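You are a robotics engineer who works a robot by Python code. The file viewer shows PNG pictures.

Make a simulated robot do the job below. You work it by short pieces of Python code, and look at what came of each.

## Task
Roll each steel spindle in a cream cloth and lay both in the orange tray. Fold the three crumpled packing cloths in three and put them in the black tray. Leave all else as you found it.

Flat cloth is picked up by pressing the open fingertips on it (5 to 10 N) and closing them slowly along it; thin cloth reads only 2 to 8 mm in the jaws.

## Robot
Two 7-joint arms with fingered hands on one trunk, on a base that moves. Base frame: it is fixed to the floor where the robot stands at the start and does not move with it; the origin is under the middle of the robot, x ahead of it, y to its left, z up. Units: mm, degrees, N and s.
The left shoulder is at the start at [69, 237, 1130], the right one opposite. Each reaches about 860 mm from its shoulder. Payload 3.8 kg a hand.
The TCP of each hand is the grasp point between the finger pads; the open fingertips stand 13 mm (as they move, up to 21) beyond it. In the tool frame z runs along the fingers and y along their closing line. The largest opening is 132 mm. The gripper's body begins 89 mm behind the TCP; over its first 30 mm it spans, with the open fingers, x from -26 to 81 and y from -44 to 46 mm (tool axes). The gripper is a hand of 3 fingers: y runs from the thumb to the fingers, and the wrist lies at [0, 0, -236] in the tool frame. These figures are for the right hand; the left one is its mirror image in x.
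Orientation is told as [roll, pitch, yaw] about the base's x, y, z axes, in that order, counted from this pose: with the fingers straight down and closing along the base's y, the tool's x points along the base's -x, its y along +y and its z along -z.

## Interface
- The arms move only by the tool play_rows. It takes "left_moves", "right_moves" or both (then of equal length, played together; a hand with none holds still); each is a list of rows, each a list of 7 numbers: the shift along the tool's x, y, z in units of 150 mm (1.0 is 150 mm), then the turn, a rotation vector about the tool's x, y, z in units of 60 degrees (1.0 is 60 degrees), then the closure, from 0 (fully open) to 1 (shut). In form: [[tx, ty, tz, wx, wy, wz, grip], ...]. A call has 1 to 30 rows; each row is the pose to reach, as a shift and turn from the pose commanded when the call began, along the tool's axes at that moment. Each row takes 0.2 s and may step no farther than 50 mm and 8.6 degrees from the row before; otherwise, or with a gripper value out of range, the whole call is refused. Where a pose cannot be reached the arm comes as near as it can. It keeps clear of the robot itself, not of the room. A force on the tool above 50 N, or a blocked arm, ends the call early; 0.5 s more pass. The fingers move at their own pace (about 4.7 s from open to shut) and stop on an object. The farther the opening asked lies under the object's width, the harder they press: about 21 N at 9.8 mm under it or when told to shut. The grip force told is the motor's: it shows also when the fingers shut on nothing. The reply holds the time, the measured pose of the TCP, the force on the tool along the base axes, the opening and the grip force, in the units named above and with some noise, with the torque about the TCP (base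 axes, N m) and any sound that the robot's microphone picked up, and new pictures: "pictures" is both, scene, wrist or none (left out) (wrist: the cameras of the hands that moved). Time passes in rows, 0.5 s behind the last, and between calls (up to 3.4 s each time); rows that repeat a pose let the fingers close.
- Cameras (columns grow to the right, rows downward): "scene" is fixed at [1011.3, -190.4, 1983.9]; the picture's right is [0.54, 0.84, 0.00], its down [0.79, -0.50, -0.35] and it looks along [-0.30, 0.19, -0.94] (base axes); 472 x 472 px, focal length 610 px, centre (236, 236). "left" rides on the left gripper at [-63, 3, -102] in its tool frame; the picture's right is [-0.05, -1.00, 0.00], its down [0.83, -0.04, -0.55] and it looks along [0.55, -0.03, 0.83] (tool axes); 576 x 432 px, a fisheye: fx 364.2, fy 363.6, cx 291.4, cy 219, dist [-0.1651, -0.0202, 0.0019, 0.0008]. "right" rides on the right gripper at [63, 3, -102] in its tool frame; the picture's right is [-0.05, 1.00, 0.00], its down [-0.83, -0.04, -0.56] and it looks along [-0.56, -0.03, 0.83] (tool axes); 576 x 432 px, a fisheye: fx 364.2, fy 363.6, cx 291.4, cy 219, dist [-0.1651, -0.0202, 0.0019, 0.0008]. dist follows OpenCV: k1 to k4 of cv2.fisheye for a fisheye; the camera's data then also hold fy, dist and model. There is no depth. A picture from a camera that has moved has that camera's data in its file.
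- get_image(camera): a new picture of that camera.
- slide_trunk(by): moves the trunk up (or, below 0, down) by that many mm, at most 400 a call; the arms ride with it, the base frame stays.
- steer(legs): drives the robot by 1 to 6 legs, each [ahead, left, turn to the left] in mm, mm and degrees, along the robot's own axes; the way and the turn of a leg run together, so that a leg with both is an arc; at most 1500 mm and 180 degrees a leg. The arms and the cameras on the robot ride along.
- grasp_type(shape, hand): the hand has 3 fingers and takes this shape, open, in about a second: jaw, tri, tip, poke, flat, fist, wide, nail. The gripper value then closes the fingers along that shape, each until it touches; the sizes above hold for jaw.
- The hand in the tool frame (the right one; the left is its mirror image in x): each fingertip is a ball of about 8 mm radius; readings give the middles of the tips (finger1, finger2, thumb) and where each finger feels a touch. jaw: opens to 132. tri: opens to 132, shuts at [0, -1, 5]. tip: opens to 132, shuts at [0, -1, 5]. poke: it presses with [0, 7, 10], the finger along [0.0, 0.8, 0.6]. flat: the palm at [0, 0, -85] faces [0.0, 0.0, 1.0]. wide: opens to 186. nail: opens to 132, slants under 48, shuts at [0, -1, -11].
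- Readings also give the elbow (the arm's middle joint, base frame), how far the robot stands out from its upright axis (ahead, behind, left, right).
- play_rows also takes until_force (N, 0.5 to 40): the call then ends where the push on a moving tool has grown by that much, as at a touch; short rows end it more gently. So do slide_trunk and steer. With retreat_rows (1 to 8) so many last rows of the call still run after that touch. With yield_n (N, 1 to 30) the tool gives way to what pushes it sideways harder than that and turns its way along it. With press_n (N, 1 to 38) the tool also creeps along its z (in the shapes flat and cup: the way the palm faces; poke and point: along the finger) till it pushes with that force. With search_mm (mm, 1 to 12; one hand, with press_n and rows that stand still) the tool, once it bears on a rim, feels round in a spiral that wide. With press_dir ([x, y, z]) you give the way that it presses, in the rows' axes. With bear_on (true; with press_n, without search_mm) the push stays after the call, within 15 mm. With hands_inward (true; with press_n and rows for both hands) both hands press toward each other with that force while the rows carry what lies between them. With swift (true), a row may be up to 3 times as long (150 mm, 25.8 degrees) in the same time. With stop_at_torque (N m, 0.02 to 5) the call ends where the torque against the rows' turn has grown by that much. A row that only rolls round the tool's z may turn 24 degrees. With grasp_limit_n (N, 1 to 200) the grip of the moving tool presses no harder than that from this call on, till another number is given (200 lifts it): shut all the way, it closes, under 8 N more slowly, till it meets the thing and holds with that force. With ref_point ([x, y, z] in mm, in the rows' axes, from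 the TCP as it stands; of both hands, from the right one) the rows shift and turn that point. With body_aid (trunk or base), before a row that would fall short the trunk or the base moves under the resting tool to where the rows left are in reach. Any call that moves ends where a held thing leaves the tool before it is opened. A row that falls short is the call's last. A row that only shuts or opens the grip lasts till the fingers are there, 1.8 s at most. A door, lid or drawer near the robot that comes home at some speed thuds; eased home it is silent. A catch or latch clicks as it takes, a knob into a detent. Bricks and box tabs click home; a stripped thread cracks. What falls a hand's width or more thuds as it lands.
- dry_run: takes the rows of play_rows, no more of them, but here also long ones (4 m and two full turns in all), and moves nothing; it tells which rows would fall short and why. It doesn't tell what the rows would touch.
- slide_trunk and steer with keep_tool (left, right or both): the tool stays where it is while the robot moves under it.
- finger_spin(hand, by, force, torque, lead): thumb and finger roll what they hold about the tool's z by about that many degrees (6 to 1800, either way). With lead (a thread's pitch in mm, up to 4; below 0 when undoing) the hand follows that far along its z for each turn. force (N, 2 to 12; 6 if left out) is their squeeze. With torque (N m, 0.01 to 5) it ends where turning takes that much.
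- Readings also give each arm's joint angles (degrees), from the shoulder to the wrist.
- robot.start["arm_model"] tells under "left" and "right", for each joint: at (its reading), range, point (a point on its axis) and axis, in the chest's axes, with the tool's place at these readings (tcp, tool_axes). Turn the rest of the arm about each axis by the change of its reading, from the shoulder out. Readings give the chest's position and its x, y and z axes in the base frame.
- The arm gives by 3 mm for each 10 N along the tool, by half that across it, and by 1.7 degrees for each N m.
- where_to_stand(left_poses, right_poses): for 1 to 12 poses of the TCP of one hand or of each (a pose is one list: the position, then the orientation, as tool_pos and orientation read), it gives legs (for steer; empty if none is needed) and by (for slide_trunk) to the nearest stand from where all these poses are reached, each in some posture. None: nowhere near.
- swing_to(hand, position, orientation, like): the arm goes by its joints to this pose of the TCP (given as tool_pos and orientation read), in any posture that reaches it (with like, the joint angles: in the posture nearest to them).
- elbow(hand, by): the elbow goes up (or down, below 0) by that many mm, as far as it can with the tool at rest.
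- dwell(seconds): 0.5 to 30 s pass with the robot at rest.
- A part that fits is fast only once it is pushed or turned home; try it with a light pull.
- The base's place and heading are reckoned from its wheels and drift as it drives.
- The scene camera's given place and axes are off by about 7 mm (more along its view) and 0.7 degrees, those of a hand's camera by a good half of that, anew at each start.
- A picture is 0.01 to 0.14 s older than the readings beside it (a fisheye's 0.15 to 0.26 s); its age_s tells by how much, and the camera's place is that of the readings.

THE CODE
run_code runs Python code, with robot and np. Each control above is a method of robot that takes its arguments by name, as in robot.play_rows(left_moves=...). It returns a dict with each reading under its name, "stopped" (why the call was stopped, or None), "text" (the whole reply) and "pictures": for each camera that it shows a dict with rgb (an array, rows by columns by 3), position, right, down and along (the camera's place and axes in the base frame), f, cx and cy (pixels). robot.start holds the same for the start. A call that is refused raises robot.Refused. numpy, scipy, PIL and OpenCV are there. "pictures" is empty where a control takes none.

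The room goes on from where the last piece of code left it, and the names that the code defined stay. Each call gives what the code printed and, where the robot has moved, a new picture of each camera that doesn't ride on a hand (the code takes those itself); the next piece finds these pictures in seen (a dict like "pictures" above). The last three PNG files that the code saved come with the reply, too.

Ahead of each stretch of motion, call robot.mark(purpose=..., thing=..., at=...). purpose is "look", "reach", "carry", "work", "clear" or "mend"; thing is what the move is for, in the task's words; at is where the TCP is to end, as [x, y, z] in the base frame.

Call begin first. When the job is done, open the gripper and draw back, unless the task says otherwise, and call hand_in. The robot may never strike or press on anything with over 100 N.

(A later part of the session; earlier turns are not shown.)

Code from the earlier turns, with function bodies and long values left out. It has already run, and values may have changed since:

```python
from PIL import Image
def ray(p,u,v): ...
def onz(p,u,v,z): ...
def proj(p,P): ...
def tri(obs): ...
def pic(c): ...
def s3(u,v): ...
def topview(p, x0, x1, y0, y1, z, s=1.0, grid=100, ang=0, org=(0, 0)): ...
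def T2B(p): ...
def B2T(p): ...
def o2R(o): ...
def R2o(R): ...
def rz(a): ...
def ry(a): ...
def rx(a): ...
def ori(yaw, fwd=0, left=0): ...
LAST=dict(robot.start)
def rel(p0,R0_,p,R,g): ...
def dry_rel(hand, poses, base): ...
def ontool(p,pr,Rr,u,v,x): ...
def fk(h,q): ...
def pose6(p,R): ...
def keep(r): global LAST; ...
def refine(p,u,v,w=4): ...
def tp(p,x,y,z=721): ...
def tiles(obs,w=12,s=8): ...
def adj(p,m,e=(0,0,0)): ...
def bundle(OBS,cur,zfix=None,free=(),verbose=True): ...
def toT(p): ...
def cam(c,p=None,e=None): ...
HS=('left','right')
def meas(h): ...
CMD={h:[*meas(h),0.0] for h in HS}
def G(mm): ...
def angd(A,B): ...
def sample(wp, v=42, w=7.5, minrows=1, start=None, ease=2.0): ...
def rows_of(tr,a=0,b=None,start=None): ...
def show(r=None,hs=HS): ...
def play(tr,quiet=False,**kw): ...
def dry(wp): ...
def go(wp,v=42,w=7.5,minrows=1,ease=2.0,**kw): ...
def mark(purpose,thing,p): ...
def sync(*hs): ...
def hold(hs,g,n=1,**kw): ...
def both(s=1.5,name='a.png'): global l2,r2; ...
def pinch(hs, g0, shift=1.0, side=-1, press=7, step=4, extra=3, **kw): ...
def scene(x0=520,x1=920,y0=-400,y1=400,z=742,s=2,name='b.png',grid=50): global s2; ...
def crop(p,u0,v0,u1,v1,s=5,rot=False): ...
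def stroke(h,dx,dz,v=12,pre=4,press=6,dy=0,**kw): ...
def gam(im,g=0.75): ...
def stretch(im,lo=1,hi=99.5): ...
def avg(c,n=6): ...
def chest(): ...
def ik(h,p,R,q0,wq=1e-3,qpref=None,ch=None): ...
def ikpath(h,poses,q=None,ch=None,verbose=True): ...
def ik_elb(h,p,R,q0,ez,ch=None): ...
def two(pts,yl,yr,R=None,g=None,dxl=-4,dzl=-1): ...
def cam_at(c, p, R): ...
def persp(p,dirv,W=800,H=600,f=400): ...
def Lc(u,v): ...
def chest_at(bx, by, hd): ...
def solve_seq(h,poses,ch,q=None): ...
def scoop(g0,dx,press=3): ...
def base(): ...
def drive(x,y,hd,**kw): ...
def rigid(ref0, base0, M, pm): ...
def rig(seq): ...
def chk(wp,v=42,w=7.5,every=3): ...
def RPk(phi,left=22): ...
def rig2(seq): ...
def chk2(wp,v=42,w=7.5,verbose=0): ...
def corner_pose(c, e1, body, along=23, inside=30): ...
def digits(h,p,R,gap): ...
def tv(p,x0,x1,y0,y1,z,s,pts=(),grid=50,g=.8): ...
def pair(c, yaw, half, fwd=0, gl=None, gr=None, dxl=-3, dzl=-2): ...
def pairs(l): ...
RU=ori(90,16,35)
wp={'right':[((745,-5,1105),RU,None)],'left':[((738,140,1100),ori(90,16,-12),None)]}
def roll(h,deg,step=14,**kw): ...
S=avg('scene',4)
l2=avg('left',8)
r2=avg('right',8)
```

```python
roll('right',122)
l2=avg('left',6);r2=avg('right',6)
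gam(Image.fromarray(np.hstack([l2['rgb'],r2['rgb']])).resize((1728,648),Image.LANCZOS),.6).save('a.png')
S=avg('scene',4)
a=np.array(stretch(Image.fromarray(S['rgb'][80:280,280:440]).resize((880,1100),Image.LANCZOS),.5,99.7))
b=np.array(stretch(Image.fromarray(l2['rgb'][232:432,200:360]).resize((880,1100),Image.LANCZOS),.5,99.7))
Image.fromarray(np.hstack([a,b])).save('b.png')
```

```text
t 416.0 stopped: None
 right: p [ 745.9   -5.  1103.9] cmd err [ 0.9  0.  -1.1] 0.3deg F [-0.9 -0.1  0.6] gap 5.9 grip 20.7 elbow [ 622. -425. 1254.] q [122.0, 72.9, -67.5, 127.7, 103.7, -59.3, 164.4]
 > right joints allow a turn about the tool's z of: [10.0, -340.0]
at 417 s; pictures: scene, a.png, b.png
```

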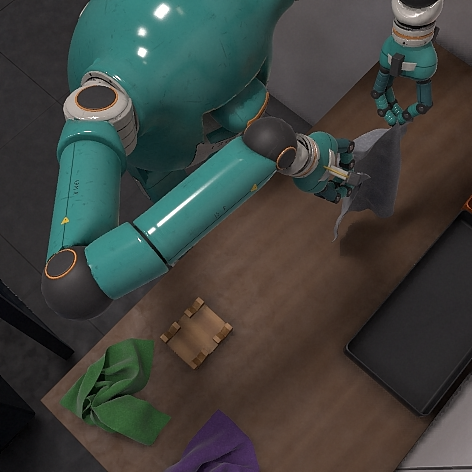

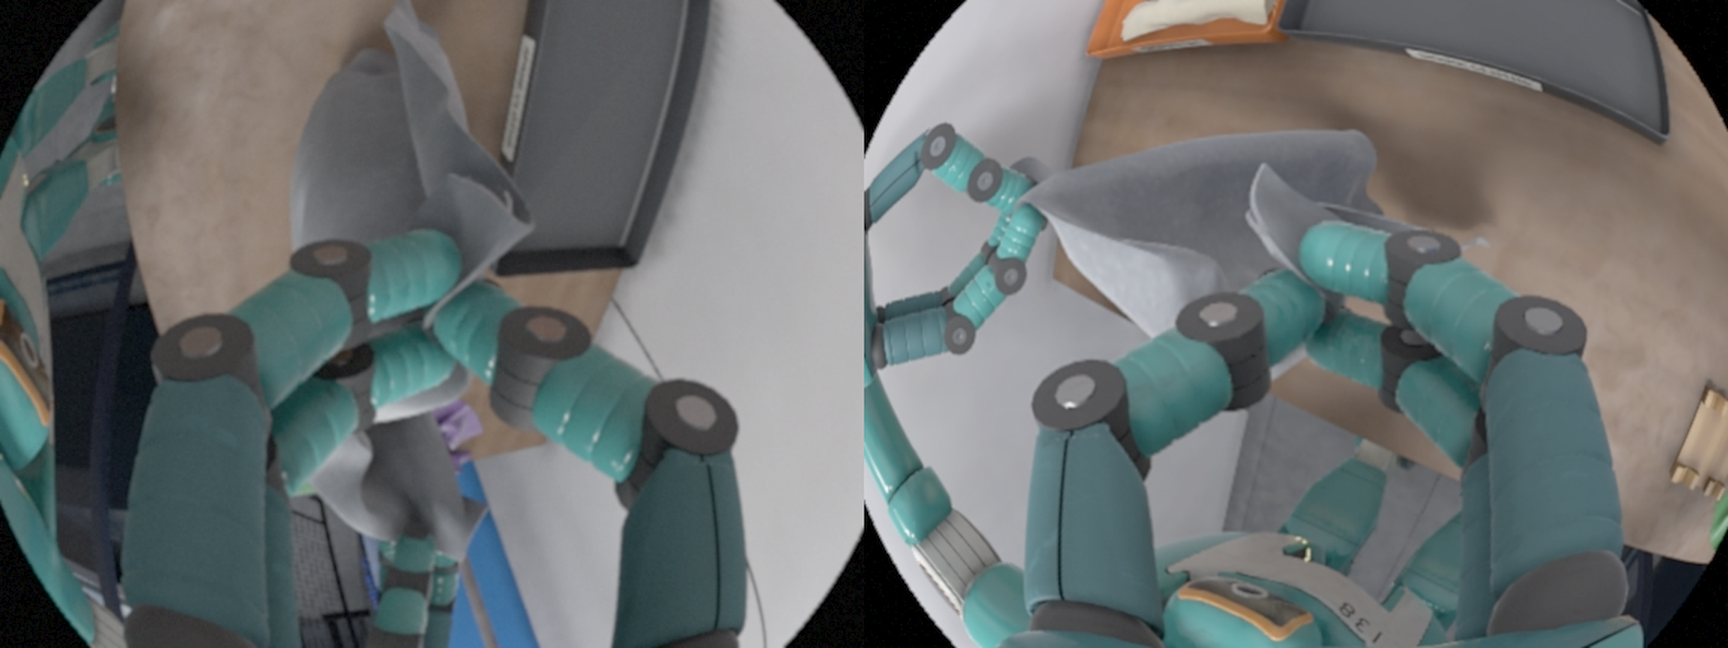

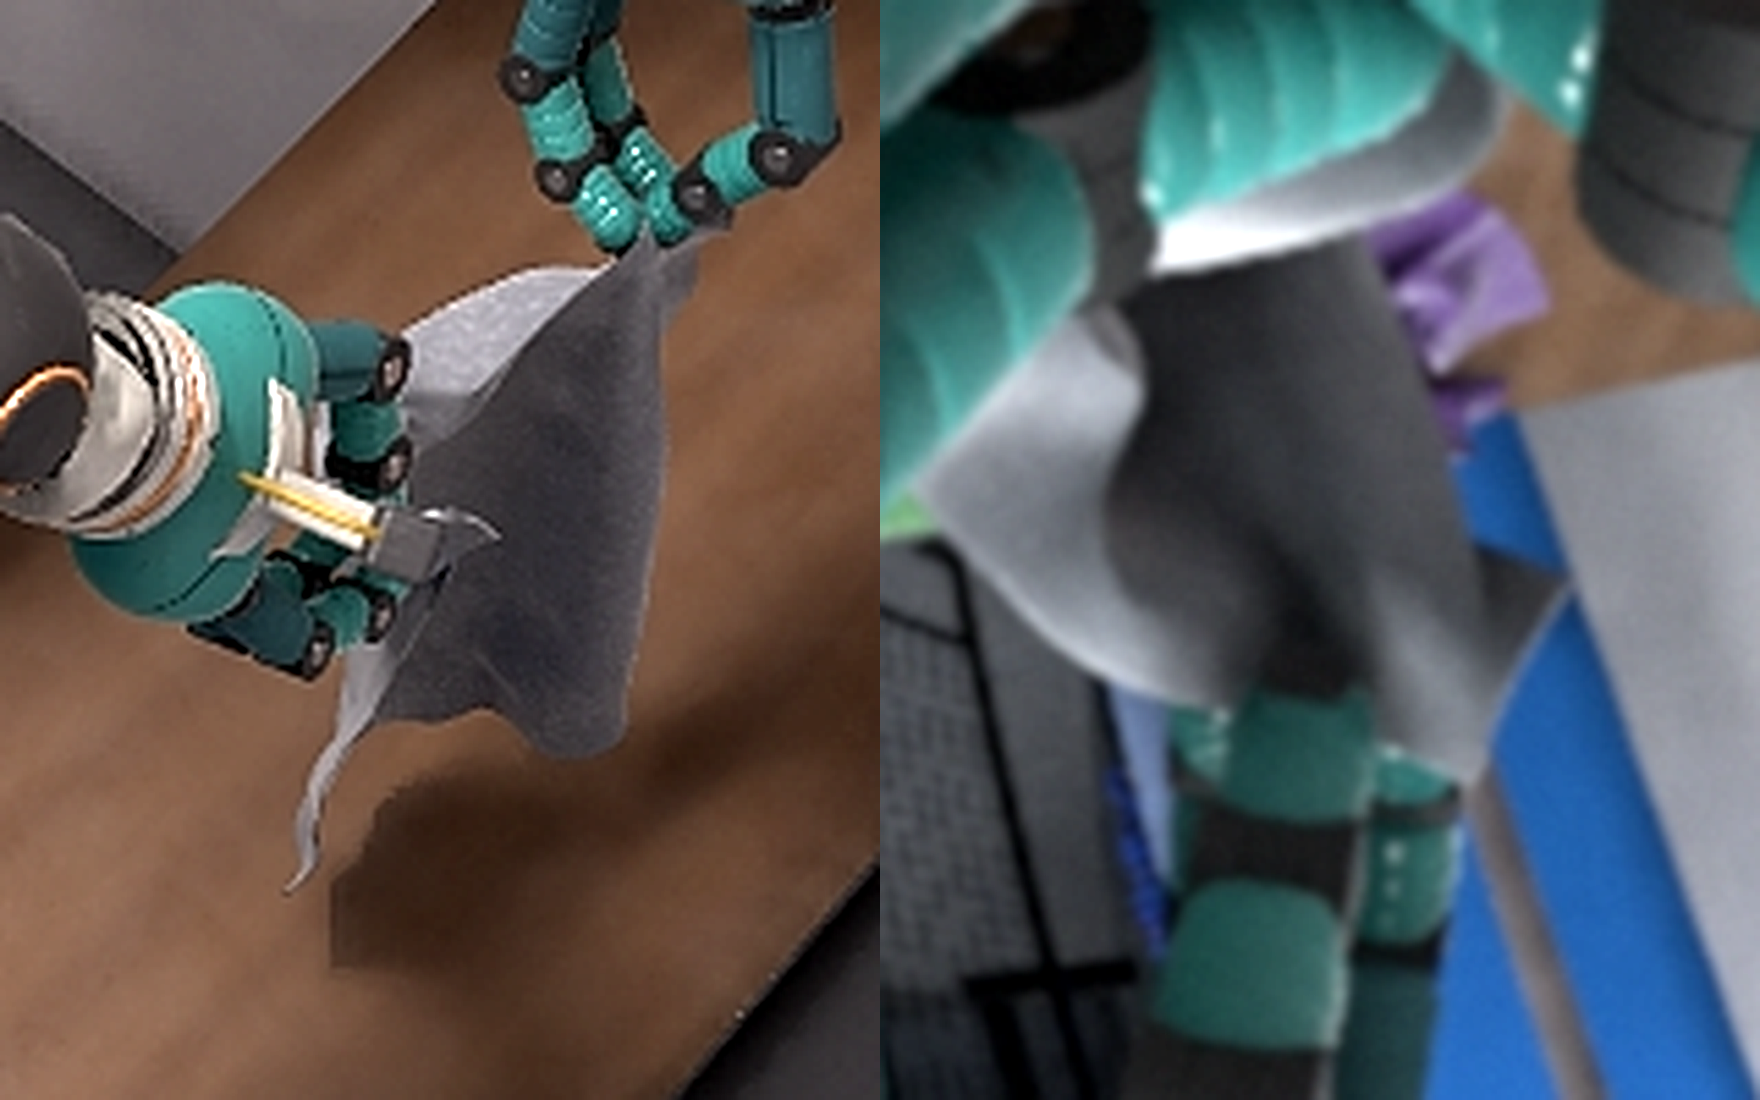

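```python
def pair2(c,H,half,yl,yr,fwd=0,left=0,gl=None,gr=None,dxl=-3,dzl=-2):
    d=np.array([np.cos(np.radians(H)),np.sin(np.radians(H)),0]);c=np.array(c,float)
    return {'left':(c+d*half+[dxl,0,dzl],ori(yl,fwd,left),gl),'right':(c-d*half,ori(yr,fwd,left),gr)}
def pairs2(l):
    ps=[pair2(*x) for x in l];return {h:[p[h] for p in ps] for h in HS}
sd=np.array([np.sin(np.radians(168)),-np.cos(np.radians(168)),0]);c0=np.array([735,-50,0.])
wp=pairs2([((750,10,1105),130,80,120,196,12,0),(c0+[0,0,1095],168,88,150,186,10,0),(c0+sd*10+[0,0,1045],168,90,150,186,6,0),(c0+sd*115+[0,0,940],168,90,155,186,0,0),(c0+sd*225+[0,0,845],168,90,160,180,0,0),(c0+sd*150+[0,0,765],168,90,160,180,0,0)])
wp['right'][0]=(wp['right'][0][0],ori(196,14,15),None)
o=chk2(wp,v=25,verbose=3)
```

```text
left 28 rows; maxerr 0.0 at 1 margins [31. 61. 54.  8. 55. 16.  0.] elbow min [ 636.  257. 1097.] max [ 708.  471. 1314.] q end [  95.   53.  -93.  128. -109.   73.  170.]
    0 [ 733.  132. 1101.] [117.  73. -53. 127. -73.  92.  92.] [ 636.  459. 1241.] 0.0
    3 [ 701.   81. 1103.] [128.  58. -61. 123. -69.  99. 124.] [ 674.  379. 1276.] 0.0
    6 [ 662.    3. 1100.] [136.  44. -66. 117. -67.  96. 153.] [ 686.  293. 1305.] 0.0
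    9 [ 646.  -29. 1077.] [137.  38. -70. 115. -67.  91. 170.] [ 689.  259. 1304.] 0.0
    12 [ 649.    0. 1008.] [129.  41. -74. 123. -72.  86. 172.] [ 707.  289. 1263.] 0.0
    15 [663.  58. 958.] [120.  51. -78. 130. -77.  82. 169.] [ 704.  352. 1228.] 0.0
    18 [676. 121. 909.] [112.  62. -83. 134. -84.  79. 164.] [ 683.  415. 1198.] 0.0
    21 [689. 182. 861.] [104.  72. -87. 136. -93.  75. 157.] [ 648.  468. 1176.] 0.0
    24 [688. 174. 809.] [  99.   67.  -91.  133. -102.   72.  161.] [ 662.  456. 1143.] 0.0
    27 [675. 115. 763.] [  95.   53.  -93.  128. -109.   73.  170.] [ 698.  397. 1097.] 0.0
right 28 rows; maxerr 0.0 at 21 margins [38. 28. 53. 19. 56. 23. 10.] elbow min [ 623. -423. 1101.] max [ 722.  -91. 1286.] q end [107.  18. -94.  65.  95. -70. 158.]
    0 [ 754.  -13. 1105.] [122.  73. -68. 125. 105. -62. 162.] [ 623. -423. 1255.] 0.0
    3 [ 797.  -48. 1105.] [127.  67. -72. 112. 108. -78. 152.] [ 640. -394. 1269.] 0.0
    6 [ 814.  -64. 1102.] [130.  61. -76. 104. 108. -87. 153.] [ 653. -364. 1281.] 0.0
    9 [ 823.  -66. 1079.] [130.  56. -80.  99. 108. -92. 155.] [ 668. -338. 1279.] 0.0
    12 [ 831.  -38. 1010.] [125.  49. -83.  96. 105. -87. 156.] [ 693. -312. 1246.] 0.0
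    15 [842.  21. 960.] [122.  37. -85.  85. 104. -84. 155.] [ 715. -252. 1216.] 0.0
    18 [855.  83. 911.] [119.  24. -87.  70. 103. -82. 155.] [ 722. -182. 1181.] 0.0
    21 [868. 145. 863.] [117.   8. -88.  48. 102. -81. 151.] [ 706. -103. 1142.] 0.0
    24 [867. 137. 811.] [112.   7. -90.  48.  99. -76. 153.] [ 707. -107. 1113.] 0.0
    27 [854.  78. 765.] [107.  18. -94.  65.  95. -70. 158.] [ 722. -171. 1101.] 0.0
at 417 s; pictures: none, as the robot has not moved
```

```python
mark('work','gray packing cloth (lay it flat)',(845,-105,1095))
wp=pairs2([((755,0,1105),132,78,114,196,12,0),((758,-100,1095),175,84,134,186,8,0)])
wp['right'][0]=(wp['right'][0][0],ori(196,14,15),None)
o=chk2(wp,v=25)
go(wp,v=22,ease=3,quiet=True)
go(pairs2([((758,-100,1095),175,100,134,186,8,0)]),v=2.5,ease=0,until_force=1.4)
print('spacing',np.linalg.norm(meas('left')[0]-meas('right')[0]).round(1))
l2=avg('left',4);r2=avg('right',4)
gam(Image.fromarray(np.hstack([l2['rgb'],r2['rgb']])).resize((1728,648),Image.LANCZOS),.6).save('a.png')
S=avg('scene',4)
stretch(Image.fromarray(S['rgb'][140:380,200:440]).resize((1200,1200),Image.LANCZOS),.5,99.7).save('b.png')
```

```text
left 11 rows; maxerr 0.0 at 1 margins [32. 50. 78. 17. 91. 16. 24.] elbow min [ 639.  201. 1241.] max [ 693.  456. 1298.] q end [138.  27. -69.  98. -69.  95. 148.]
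right 11 rows; maxerr 0.0 at 1 margins [40. 75. 68. 19. 56. 21. 11.] elbow min [ 623. -423. 1255.] max [ 658. -360. 1277.] q end [130.  60. -79.  95. 108. -94. 148.]
t 421.8 stopped: stopped in row 6 (right hand): the force on the tool changed by as much as was asked; the commanded pose now lies on the row's line, as far along as the tool got
 left: p [ 661.6  -92.4 1092.6] cmd err [0. 0. 0.] 0.0deg F [ 0.7 -0.3 -0.3] gap 3.8 grip 20.6 elbow [ 688.  200. 1299.] q [138.5, 27.4, -68.9, 99.5, -68.5, 94.8, 149.8]
 right: p [ 850.7 -107.8 1094.9] cmd err [0. 0. 0.] 0.0deg F [-1.2  0.2  0.2] gap 4.9 grip 20.8 elbow [ 660. -357. 1276.] q [130.1, 59.5, -79.8, 93.3, 107.6, -94.1, 146.0]
 > left joints allow a turn about the tool's z of: [320.0, -40.0]
 > right joints allow a turn about the tool's z of: [30.0, -320.0]
 > stopped in row 6 (right hand): the force on the tool changed by as much as was asked; the commanded pose now lies on the row's line, as far along as the tool got
spacing 189.8
at 423 s; pictures: scene, a.png, b.png
```

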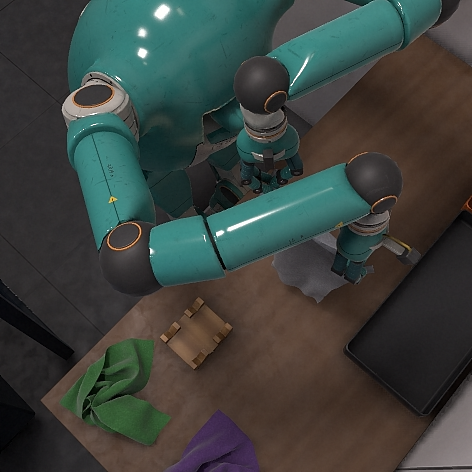

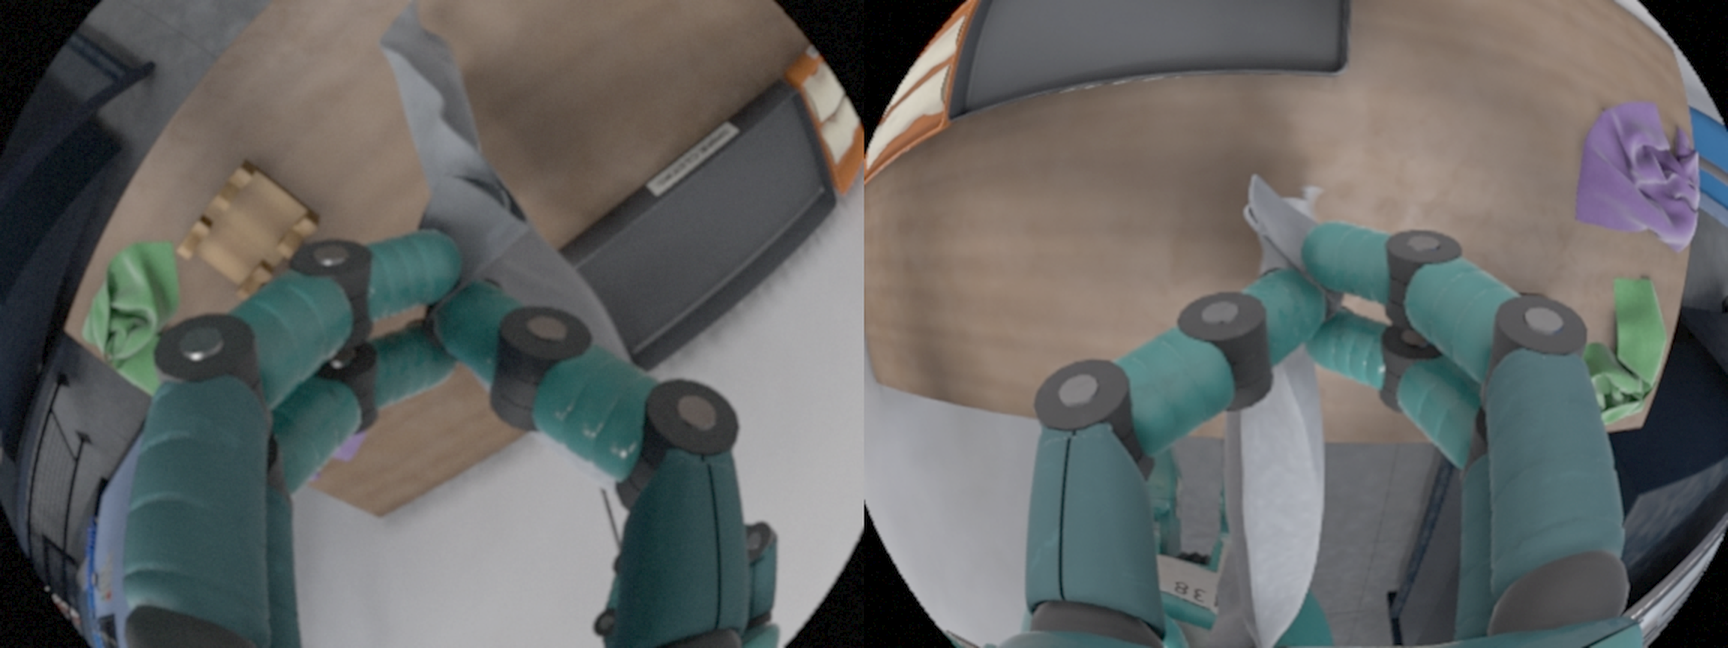

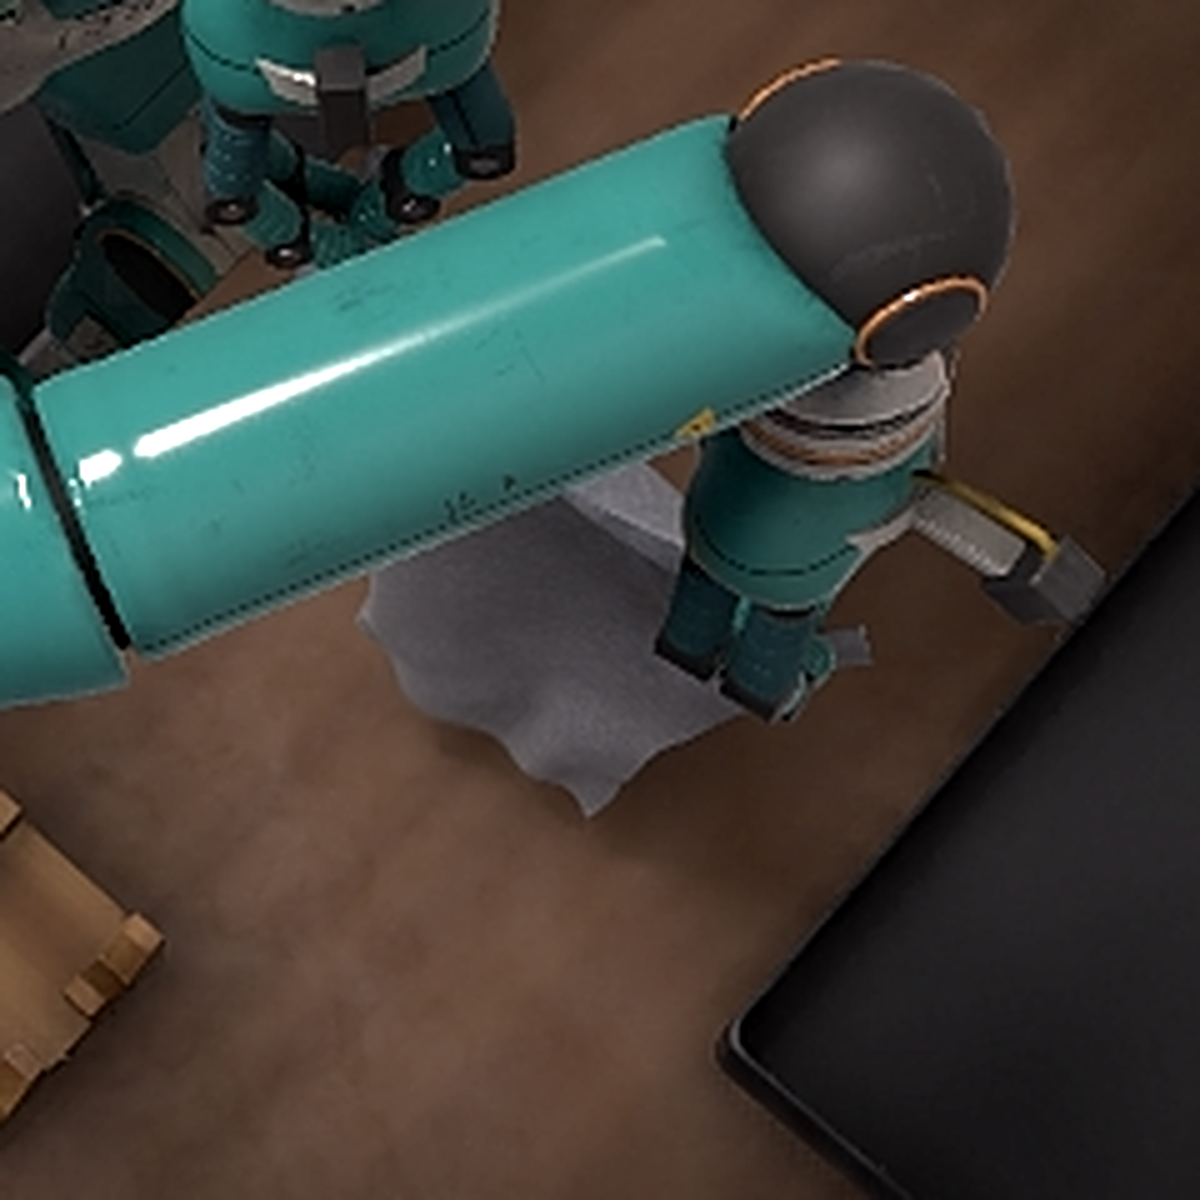

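```python
for uv in ((272.4,263.4),(317.6,303.4)):
    print([onz(S,*uv,z).round(0) for z in (780,800,820)])
wp=pairs2([((758,-97,1055),175,93,138,186,5,0),((764,30,935),176,93,150,186,0,0),((772,185,850),177,93,162,182,0,0)])
o=chk2(wp,v=22)
go(wp,v=[14,22,22],ease=3)
both()
scene(540,940,-200,350,z=742,s=2.6)
```

```text
[array([ 700., -102.,  780.]), array([ 704., -107.,  800.]), array([ 708., -113.,  820.])]
[array([ 824., -104.,  780.]), array([ 826., -109.,  800.]), array([ 828., -115.,  820.])]
left 19 rows; maxerr 0.0 at 6 margins [33. 50. 58.  6. 69. 21.  6.] elbow min [ 643.  200. 1172.] max [ 719.  474. 1292.] q end [104.  73. -89. 138. -95.  73. 161.]
right 19 rows; maxerr 0.0 at 17 margins [41. 21. 59. 32. 56. 22. 18.] elbow min [ 662. -357. 1124.] max [ 724.  -55. 1271.] q end [117.  -2. -88.  34. 102. -82. 146.]
t 429.1 stopped: None
 left: p [676.  189.7 848.3] cmd err [-0.1 -0.1  0.3] 0.2deg F [-0.2 -0.7 -0.2] gap 3.8 grip 21.1 elbow [ 643.  474. 1170.] q [102.9, 73.2, -88.7, 138.3, -95.5, 73.8, 161.1]
 right: p [865.1 180.2 849.4] cmd err [ 0.2  0.1 -0.6] 0.3deg F [-0.2  0.1  0.4] gap 4.9 grip 21.0 elbow [ 684.  -56. 1122.] q [116.1, -1.8, -86.1, 33.8, 99.9, -81.8, 145.9]
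 > left joints allow a turn about the tool's z of: [330.0, -10.0]
 > right joints allow a turn about the tool's z of: [20.0, -310.0]
at 429 s; pictures: scene, a.png, b.png
```

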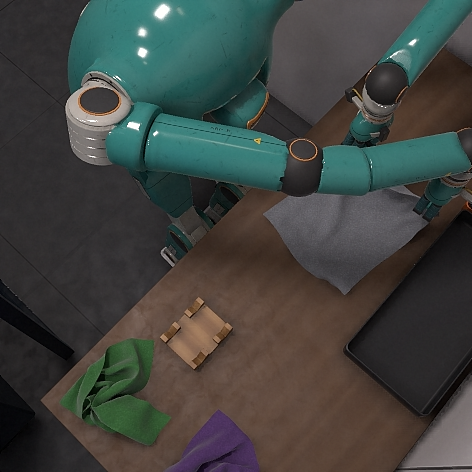

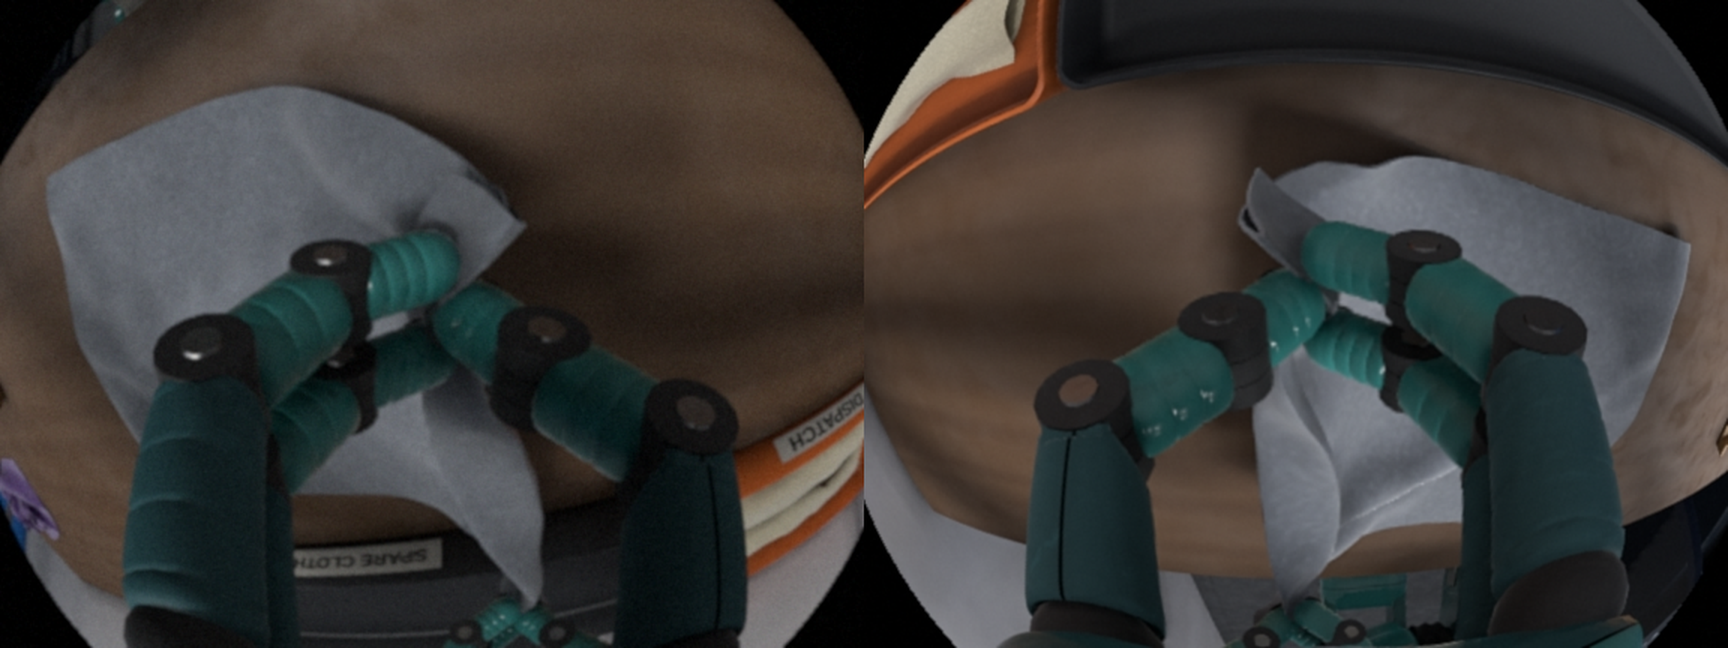

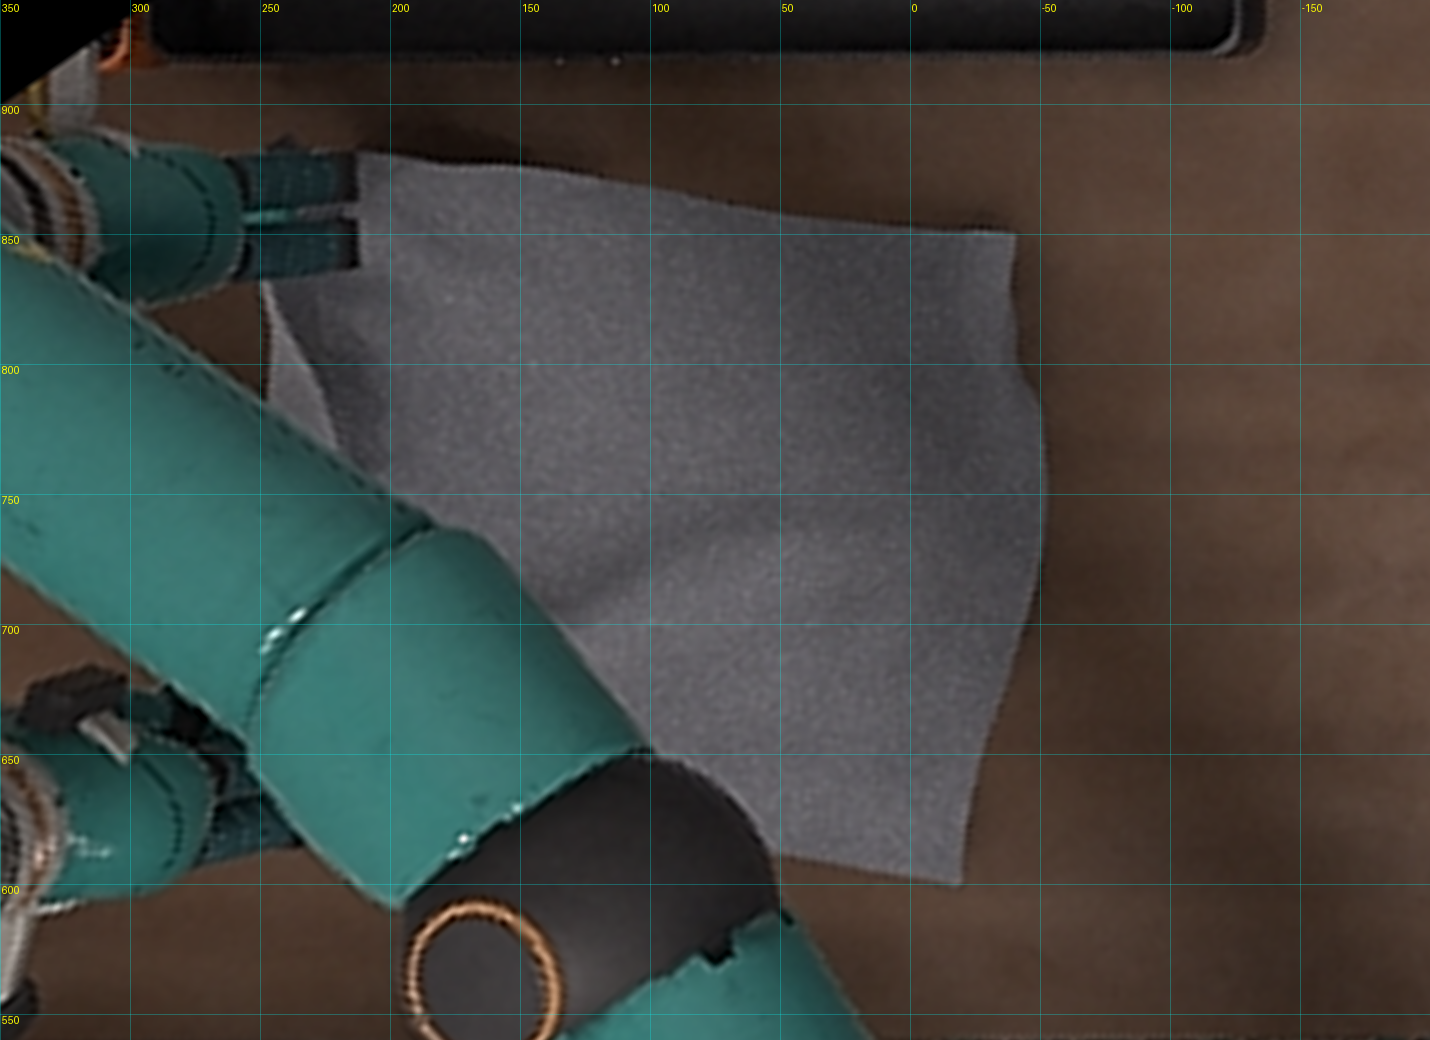

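```python
l2=avg('left',4);r2=avg('right',4)
def onx(p,u,v,x):
    o,d=ray(p,u,v);return o+d*(x-o[0])/d[0]
pts=[(295,494),(350,494),(400,497),(440,512),(470,540),(500,575),(525,605)]
for u,v in pts: print(onz(l2,u/1.5,v/1.5,741).round(0),onx(l2,u/1.5,v/1.5,876).round(0))
print()
for u,v in [(1460,523),(1400,527),(1360,535),(1335,552),(1305,598)]: print(onz(r2,(u-864)/1.5,v/1.5,743).round(0),onx(r2,(u-864)/1.5,v/1.5,645).round(0))
ims=[np.array(tv(p,570,920,-90,260,742,2.4,g=.7)) for p in (l2,r2)]
Image.fromarray(np.hstack(ims)).save('b.png')
```

```text
[845.  50. 741.] [876.  30. 714.]
[851.  87. 741.] [876.  75. 719.]
[860. 117. 741.] [876. 111. 728.]
[882. 137. 741.] [876. 138. 746.]
[921. 148. 741.] [876. 157. 772.]
[983. 159. 741.] [876. 173. 801.]
[1055.  171.  741.] [876. 185. 825.]

[623.  73. 743.] [645.  81. 758.]
[625. 118. 743.] [645. 122. 757.]
[617. 145. 743.] [645. 148. 762.]
[594. 162. 743.] [645. 165. 775.]
[510. 184. 743.] [645. 183. 810.]
at 429 s; pictures: b.png
```

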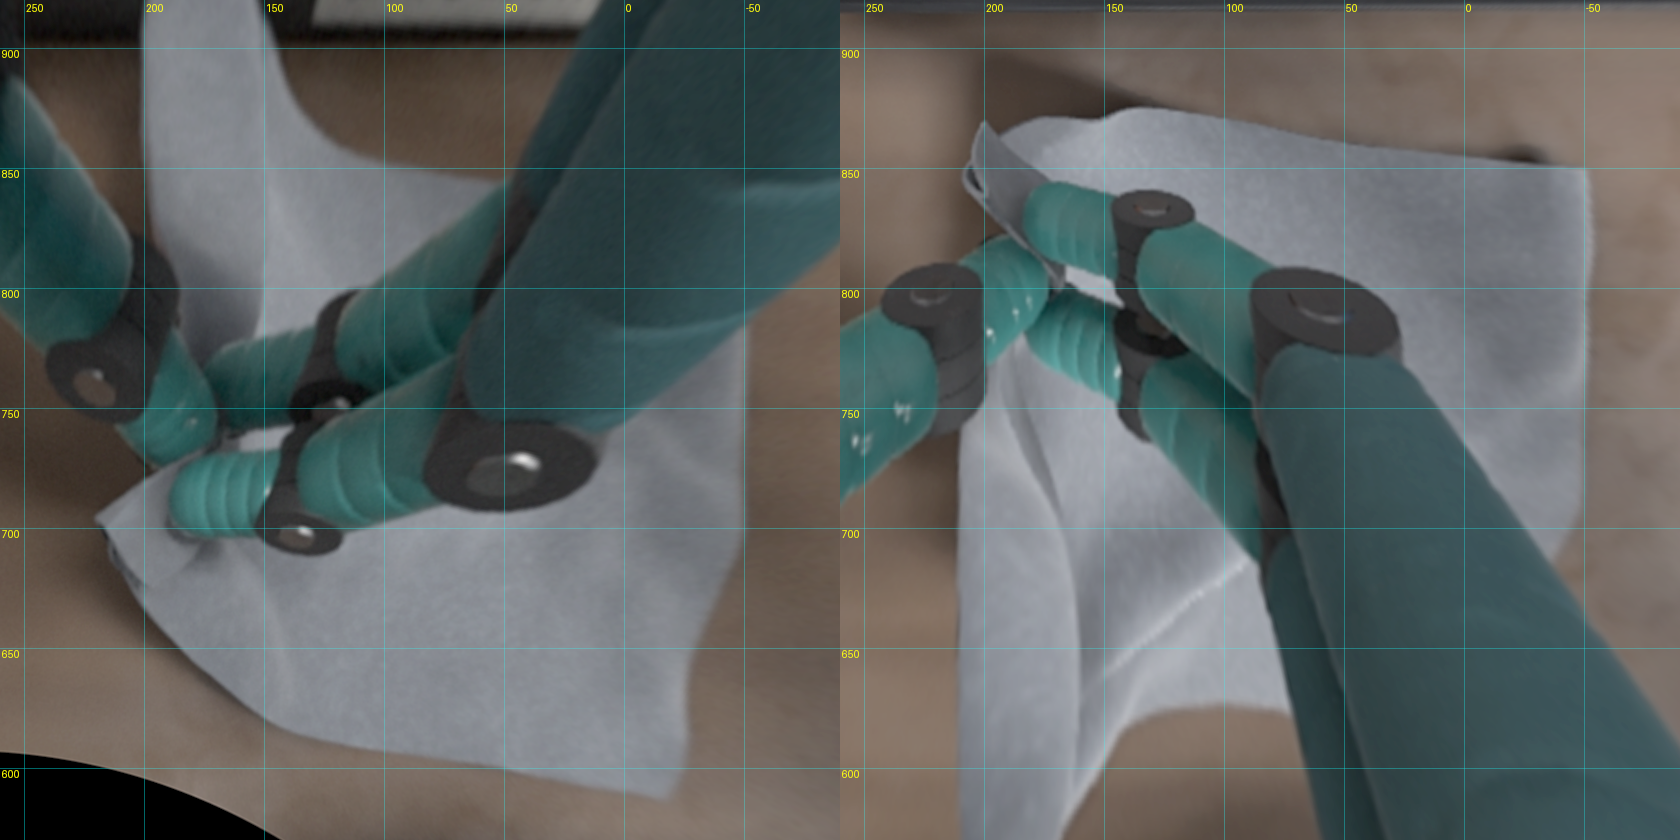

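```python
mark('work','gray packing cloth (first fold)',(836,123,760))
wp={'right':[((850,193,827),ori(178),None),((843,166,808),ori(175),None),((838,138,783),None,None),((836,123,762),None,None)],
    'left':[((662,211,825),ori(160),None),((654,183,806),ori(158),None),((649,152,781),None,None),((647,135,759),None,None)]}
o=chk2(wp,v=12)
go(wp,v=12,ease=2)
both()
scene(540,940,-200,350,z=745,s=2.6)
```

```text
right 13 rows; maxerr 0.0 at 4 margins [54. 19. 55. 30. 64. 33.  7.] elbow min [ 677. -134. 1091.] max [ 713.  -45. 1119.] q end [107.  11. -92.  60.  94. -72. 165.]
left 13 rows; maxerr 0.0 at 5 margins [68. 71. 53.  3. 51. 42.  0.] elbow min [ 628.  415. 1093.] max [ 689.  491. 1169.] q end [  93.   56.  -94.  134. -113.   73.  172.]
t 432.2 stopped: None
 right: p [836.4 122.2 762.4] cmd err [ 0.4 -0.8  0.4] 0.3deg F [ 0.1 -0.1  1.5] gap 4.9 grip 20.9 elbow [ 714. -134. 1092.] q [107.9, 11.1, -92.9, 60.1, 94.4, -71.3, 165.7]
 left: p [647.2 134.8 760.4] cmd err [ 0.2 -0.2  1.4] 0.3deg F [ 0.  -0.6  2.7] gap 3.8 grip 21.5 elbow [ 689.  414. 1097.] q [94.5, 55.9, -94.8, 134.5, -112.6, 72.4, 172.4]
 > left joints allow a turn about the tool's z of: [360.0, 0.0]
 > right joints allow a turn about the tool's z of: [10.0, -330.0]
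at 433 s; pictures: scene, a.png, b.png
```

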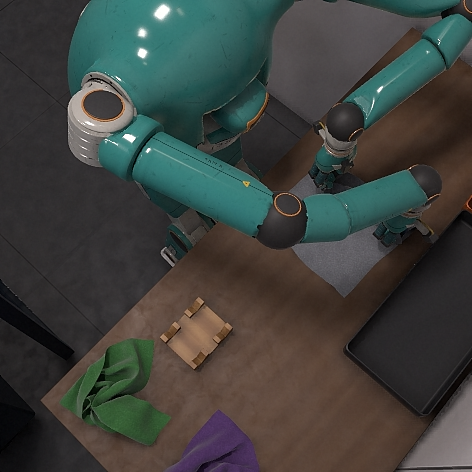

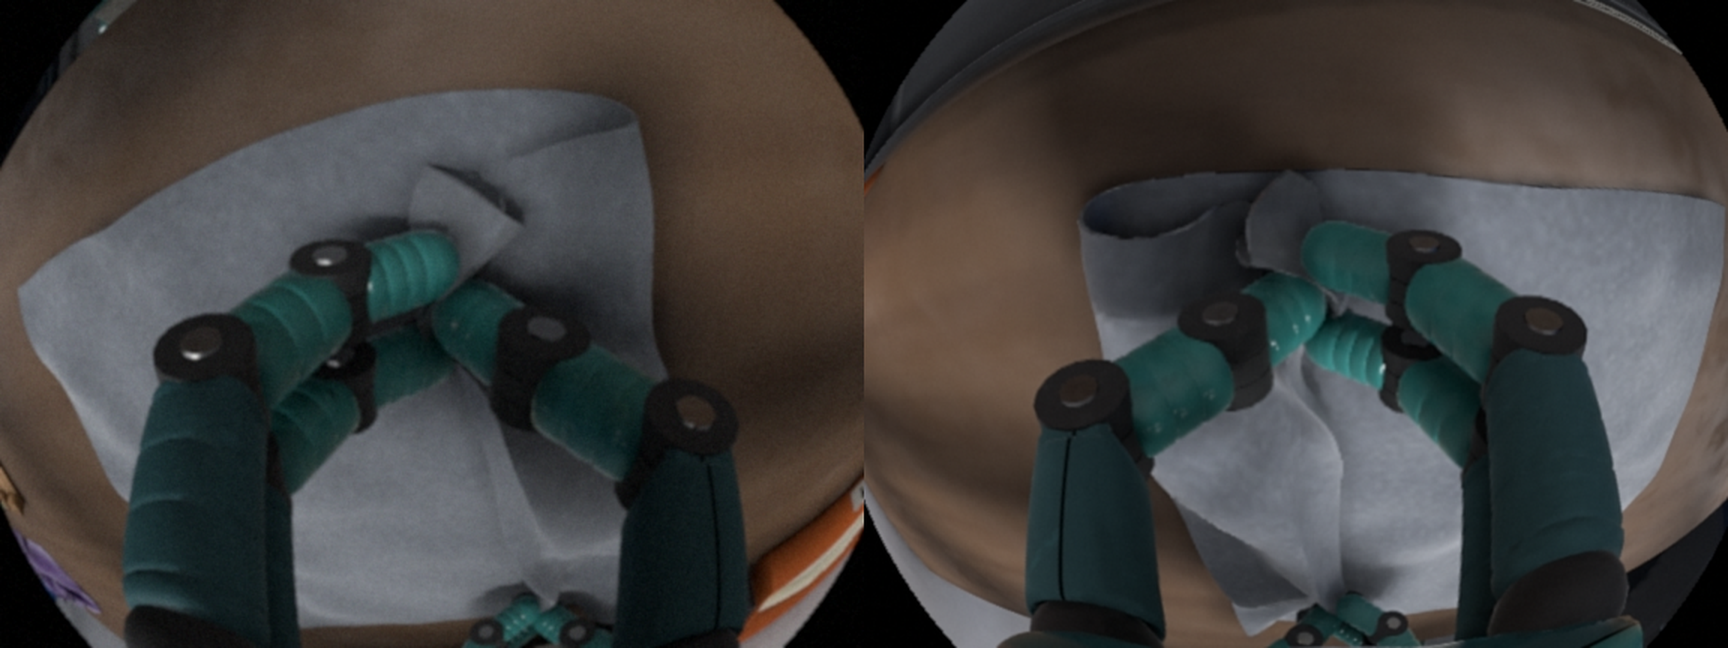

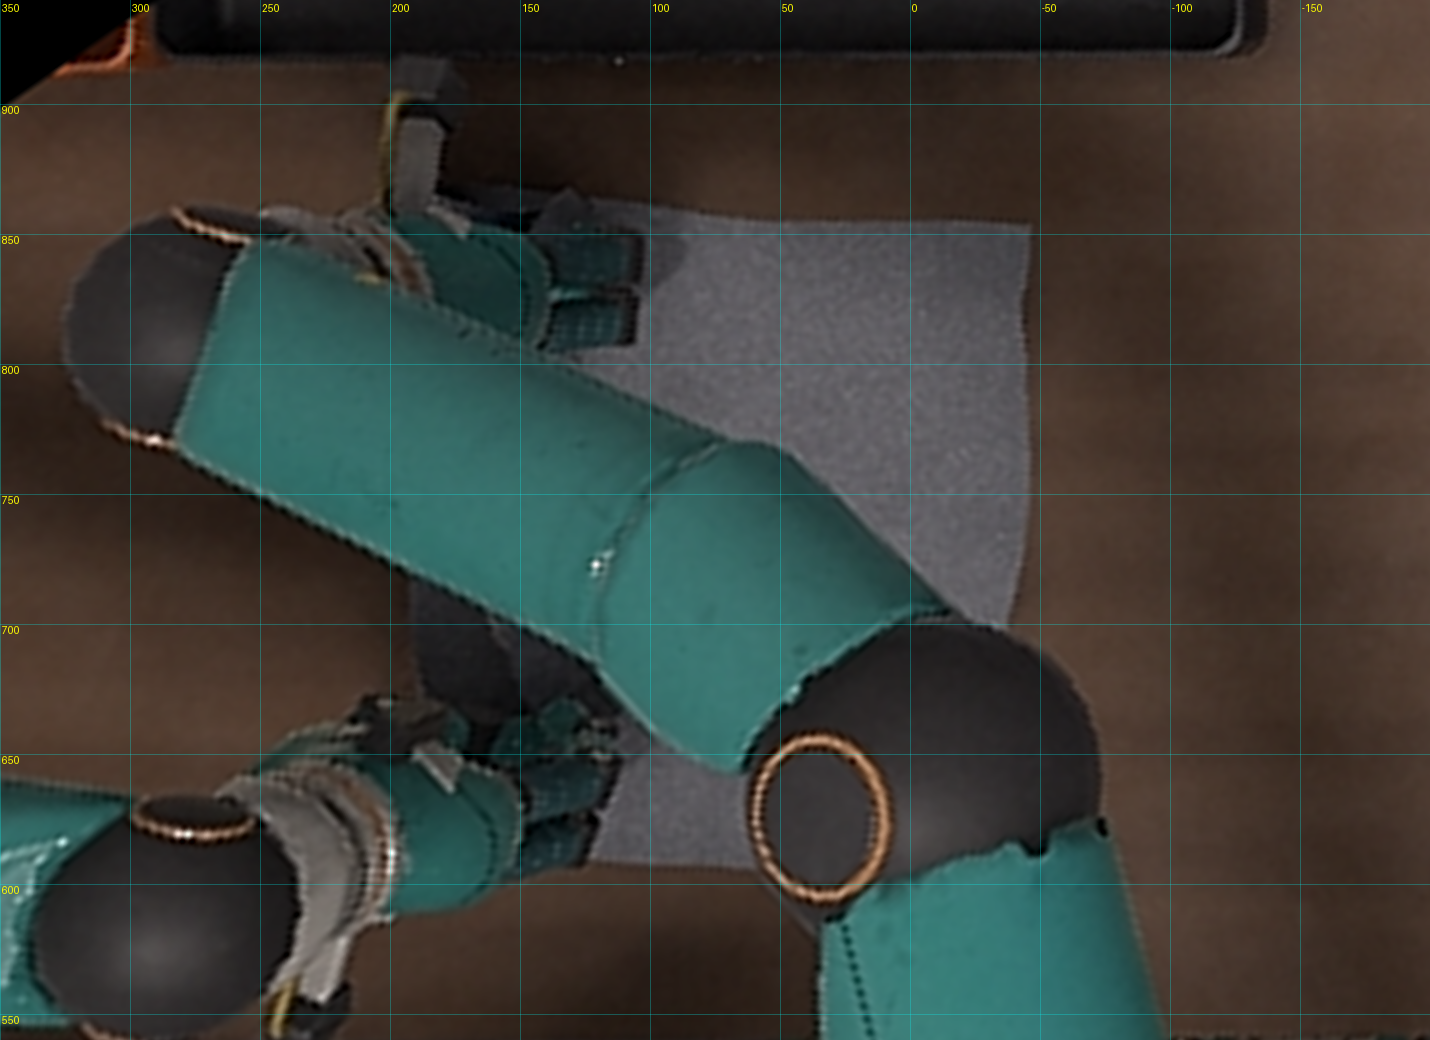

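```python
l2=avg('left',4);r2=avg('right',4)
ims=[np.array(tv(p,570,920,-90,260,746,2.4,g=.7)) for p in (l2,r2)]
Image.fromarray(np.hstack(ims)).save('b.png')
```

```text
at 433 s; pictures: b.png
```

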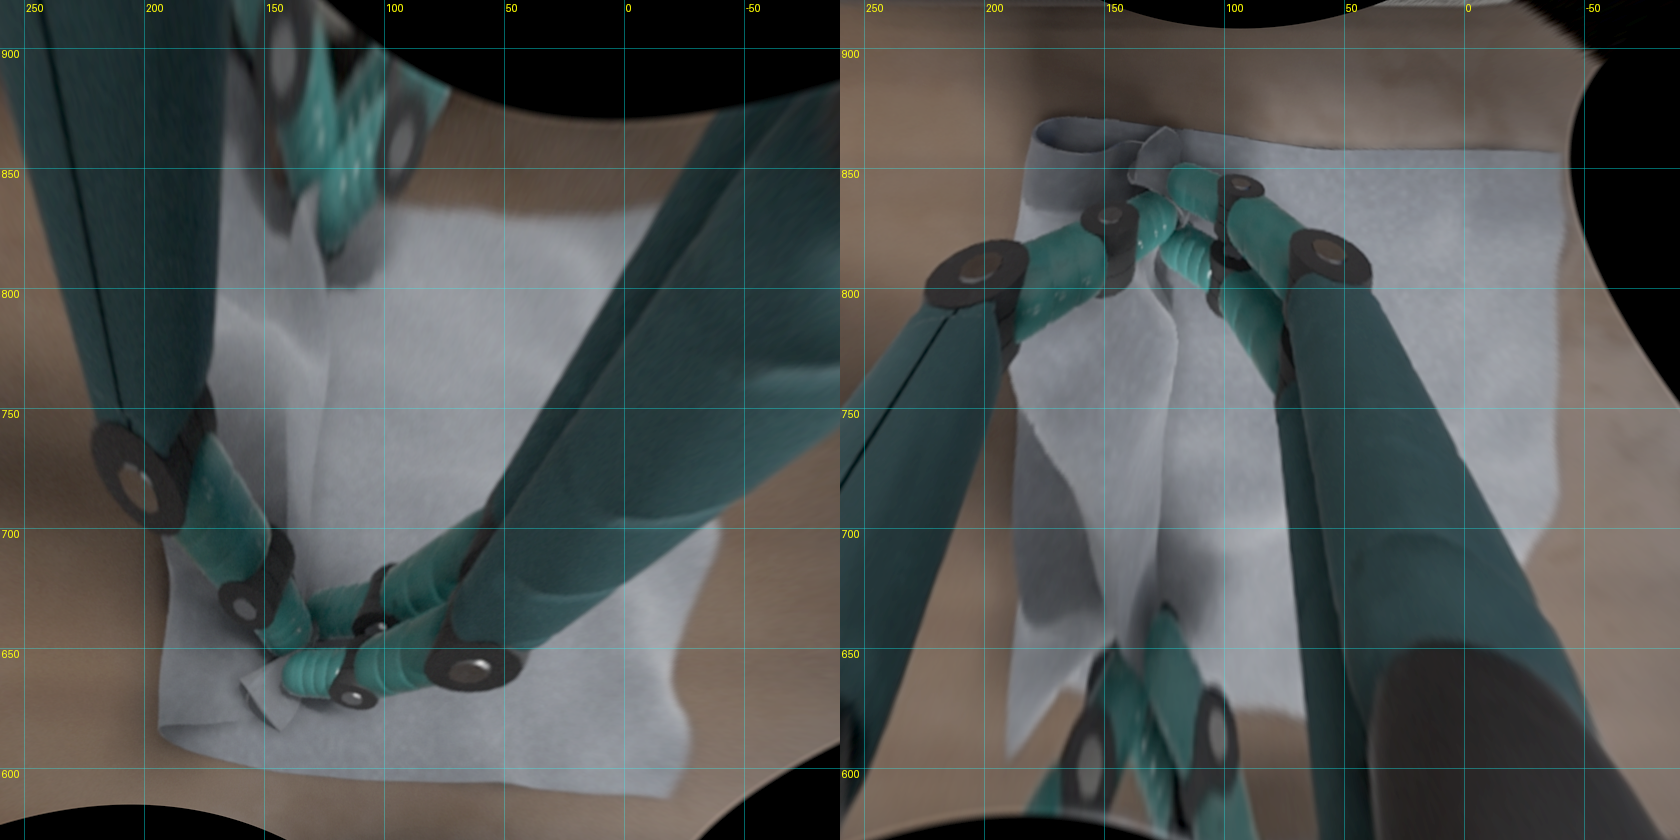

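```python
def unpinch(g1,dz,dxy=None,n=10,extra=3,**kw):
    tr={}
    for h in g1:
        p,R,_=CMD[h];g0=LAST[h+'_finger_gap'];d=R[:,1].copy();d[2]=0;d/=np.linalg.norm(d);l=[]
        sh=np.array([*(dxy[h] if dxy else (0,0)),0.])
        for i in range(1,n+1):
            g=g0+(g1[h]-g0)*i/n
            l.append((p+d*(g-g0)/2*min(1,(i-.5)/i)+[0,0,dz[h]*min(1,i/3)]+sh*i/n,R,G(g)))
        l+=[(p+d*(g1[h]-g0)/2+[0,0,dz[h]]+sh,R,G(g1[h]))]*extra
        tr[h]=l
    return play(tr,**kw)
r=unpinch({'right':50,'left':42},{'right':-4,'left':-2.5},{'right':(-3,0),'left':(-3,0)})
both()
```

```text
t 435.3 stopped: None
 right: p [831.5 100.3 758.1] cmd err [ 0.5 -0.3  0.1] 0.3deg F [-0.3  0.4  0.2] gap 49.0 grip 0.0 elbow [ 720. -157. 1098.] q [108.1, 15.6, -94.9, 66.8, 94.4, -69.3, 168.0]
 left: p [637.  117.6 757.2] cmd err [0.2 0.4 0.7] 0.3deg F [-0.2 -0.4 -0.3] gap 40.9 grip 0.1 elbow [ 684.  408. 1051.] q [85.8, 52.0, -85.5, 134.5, -115.0, 81.1, 172.9]
 > left joints allow a turn about the tool's z of: [360.0, 0.0]
 > right joints allow a turn about the tool's z of: [0.0, -340.0]
at 435 s; pictures: scene, a.png
```

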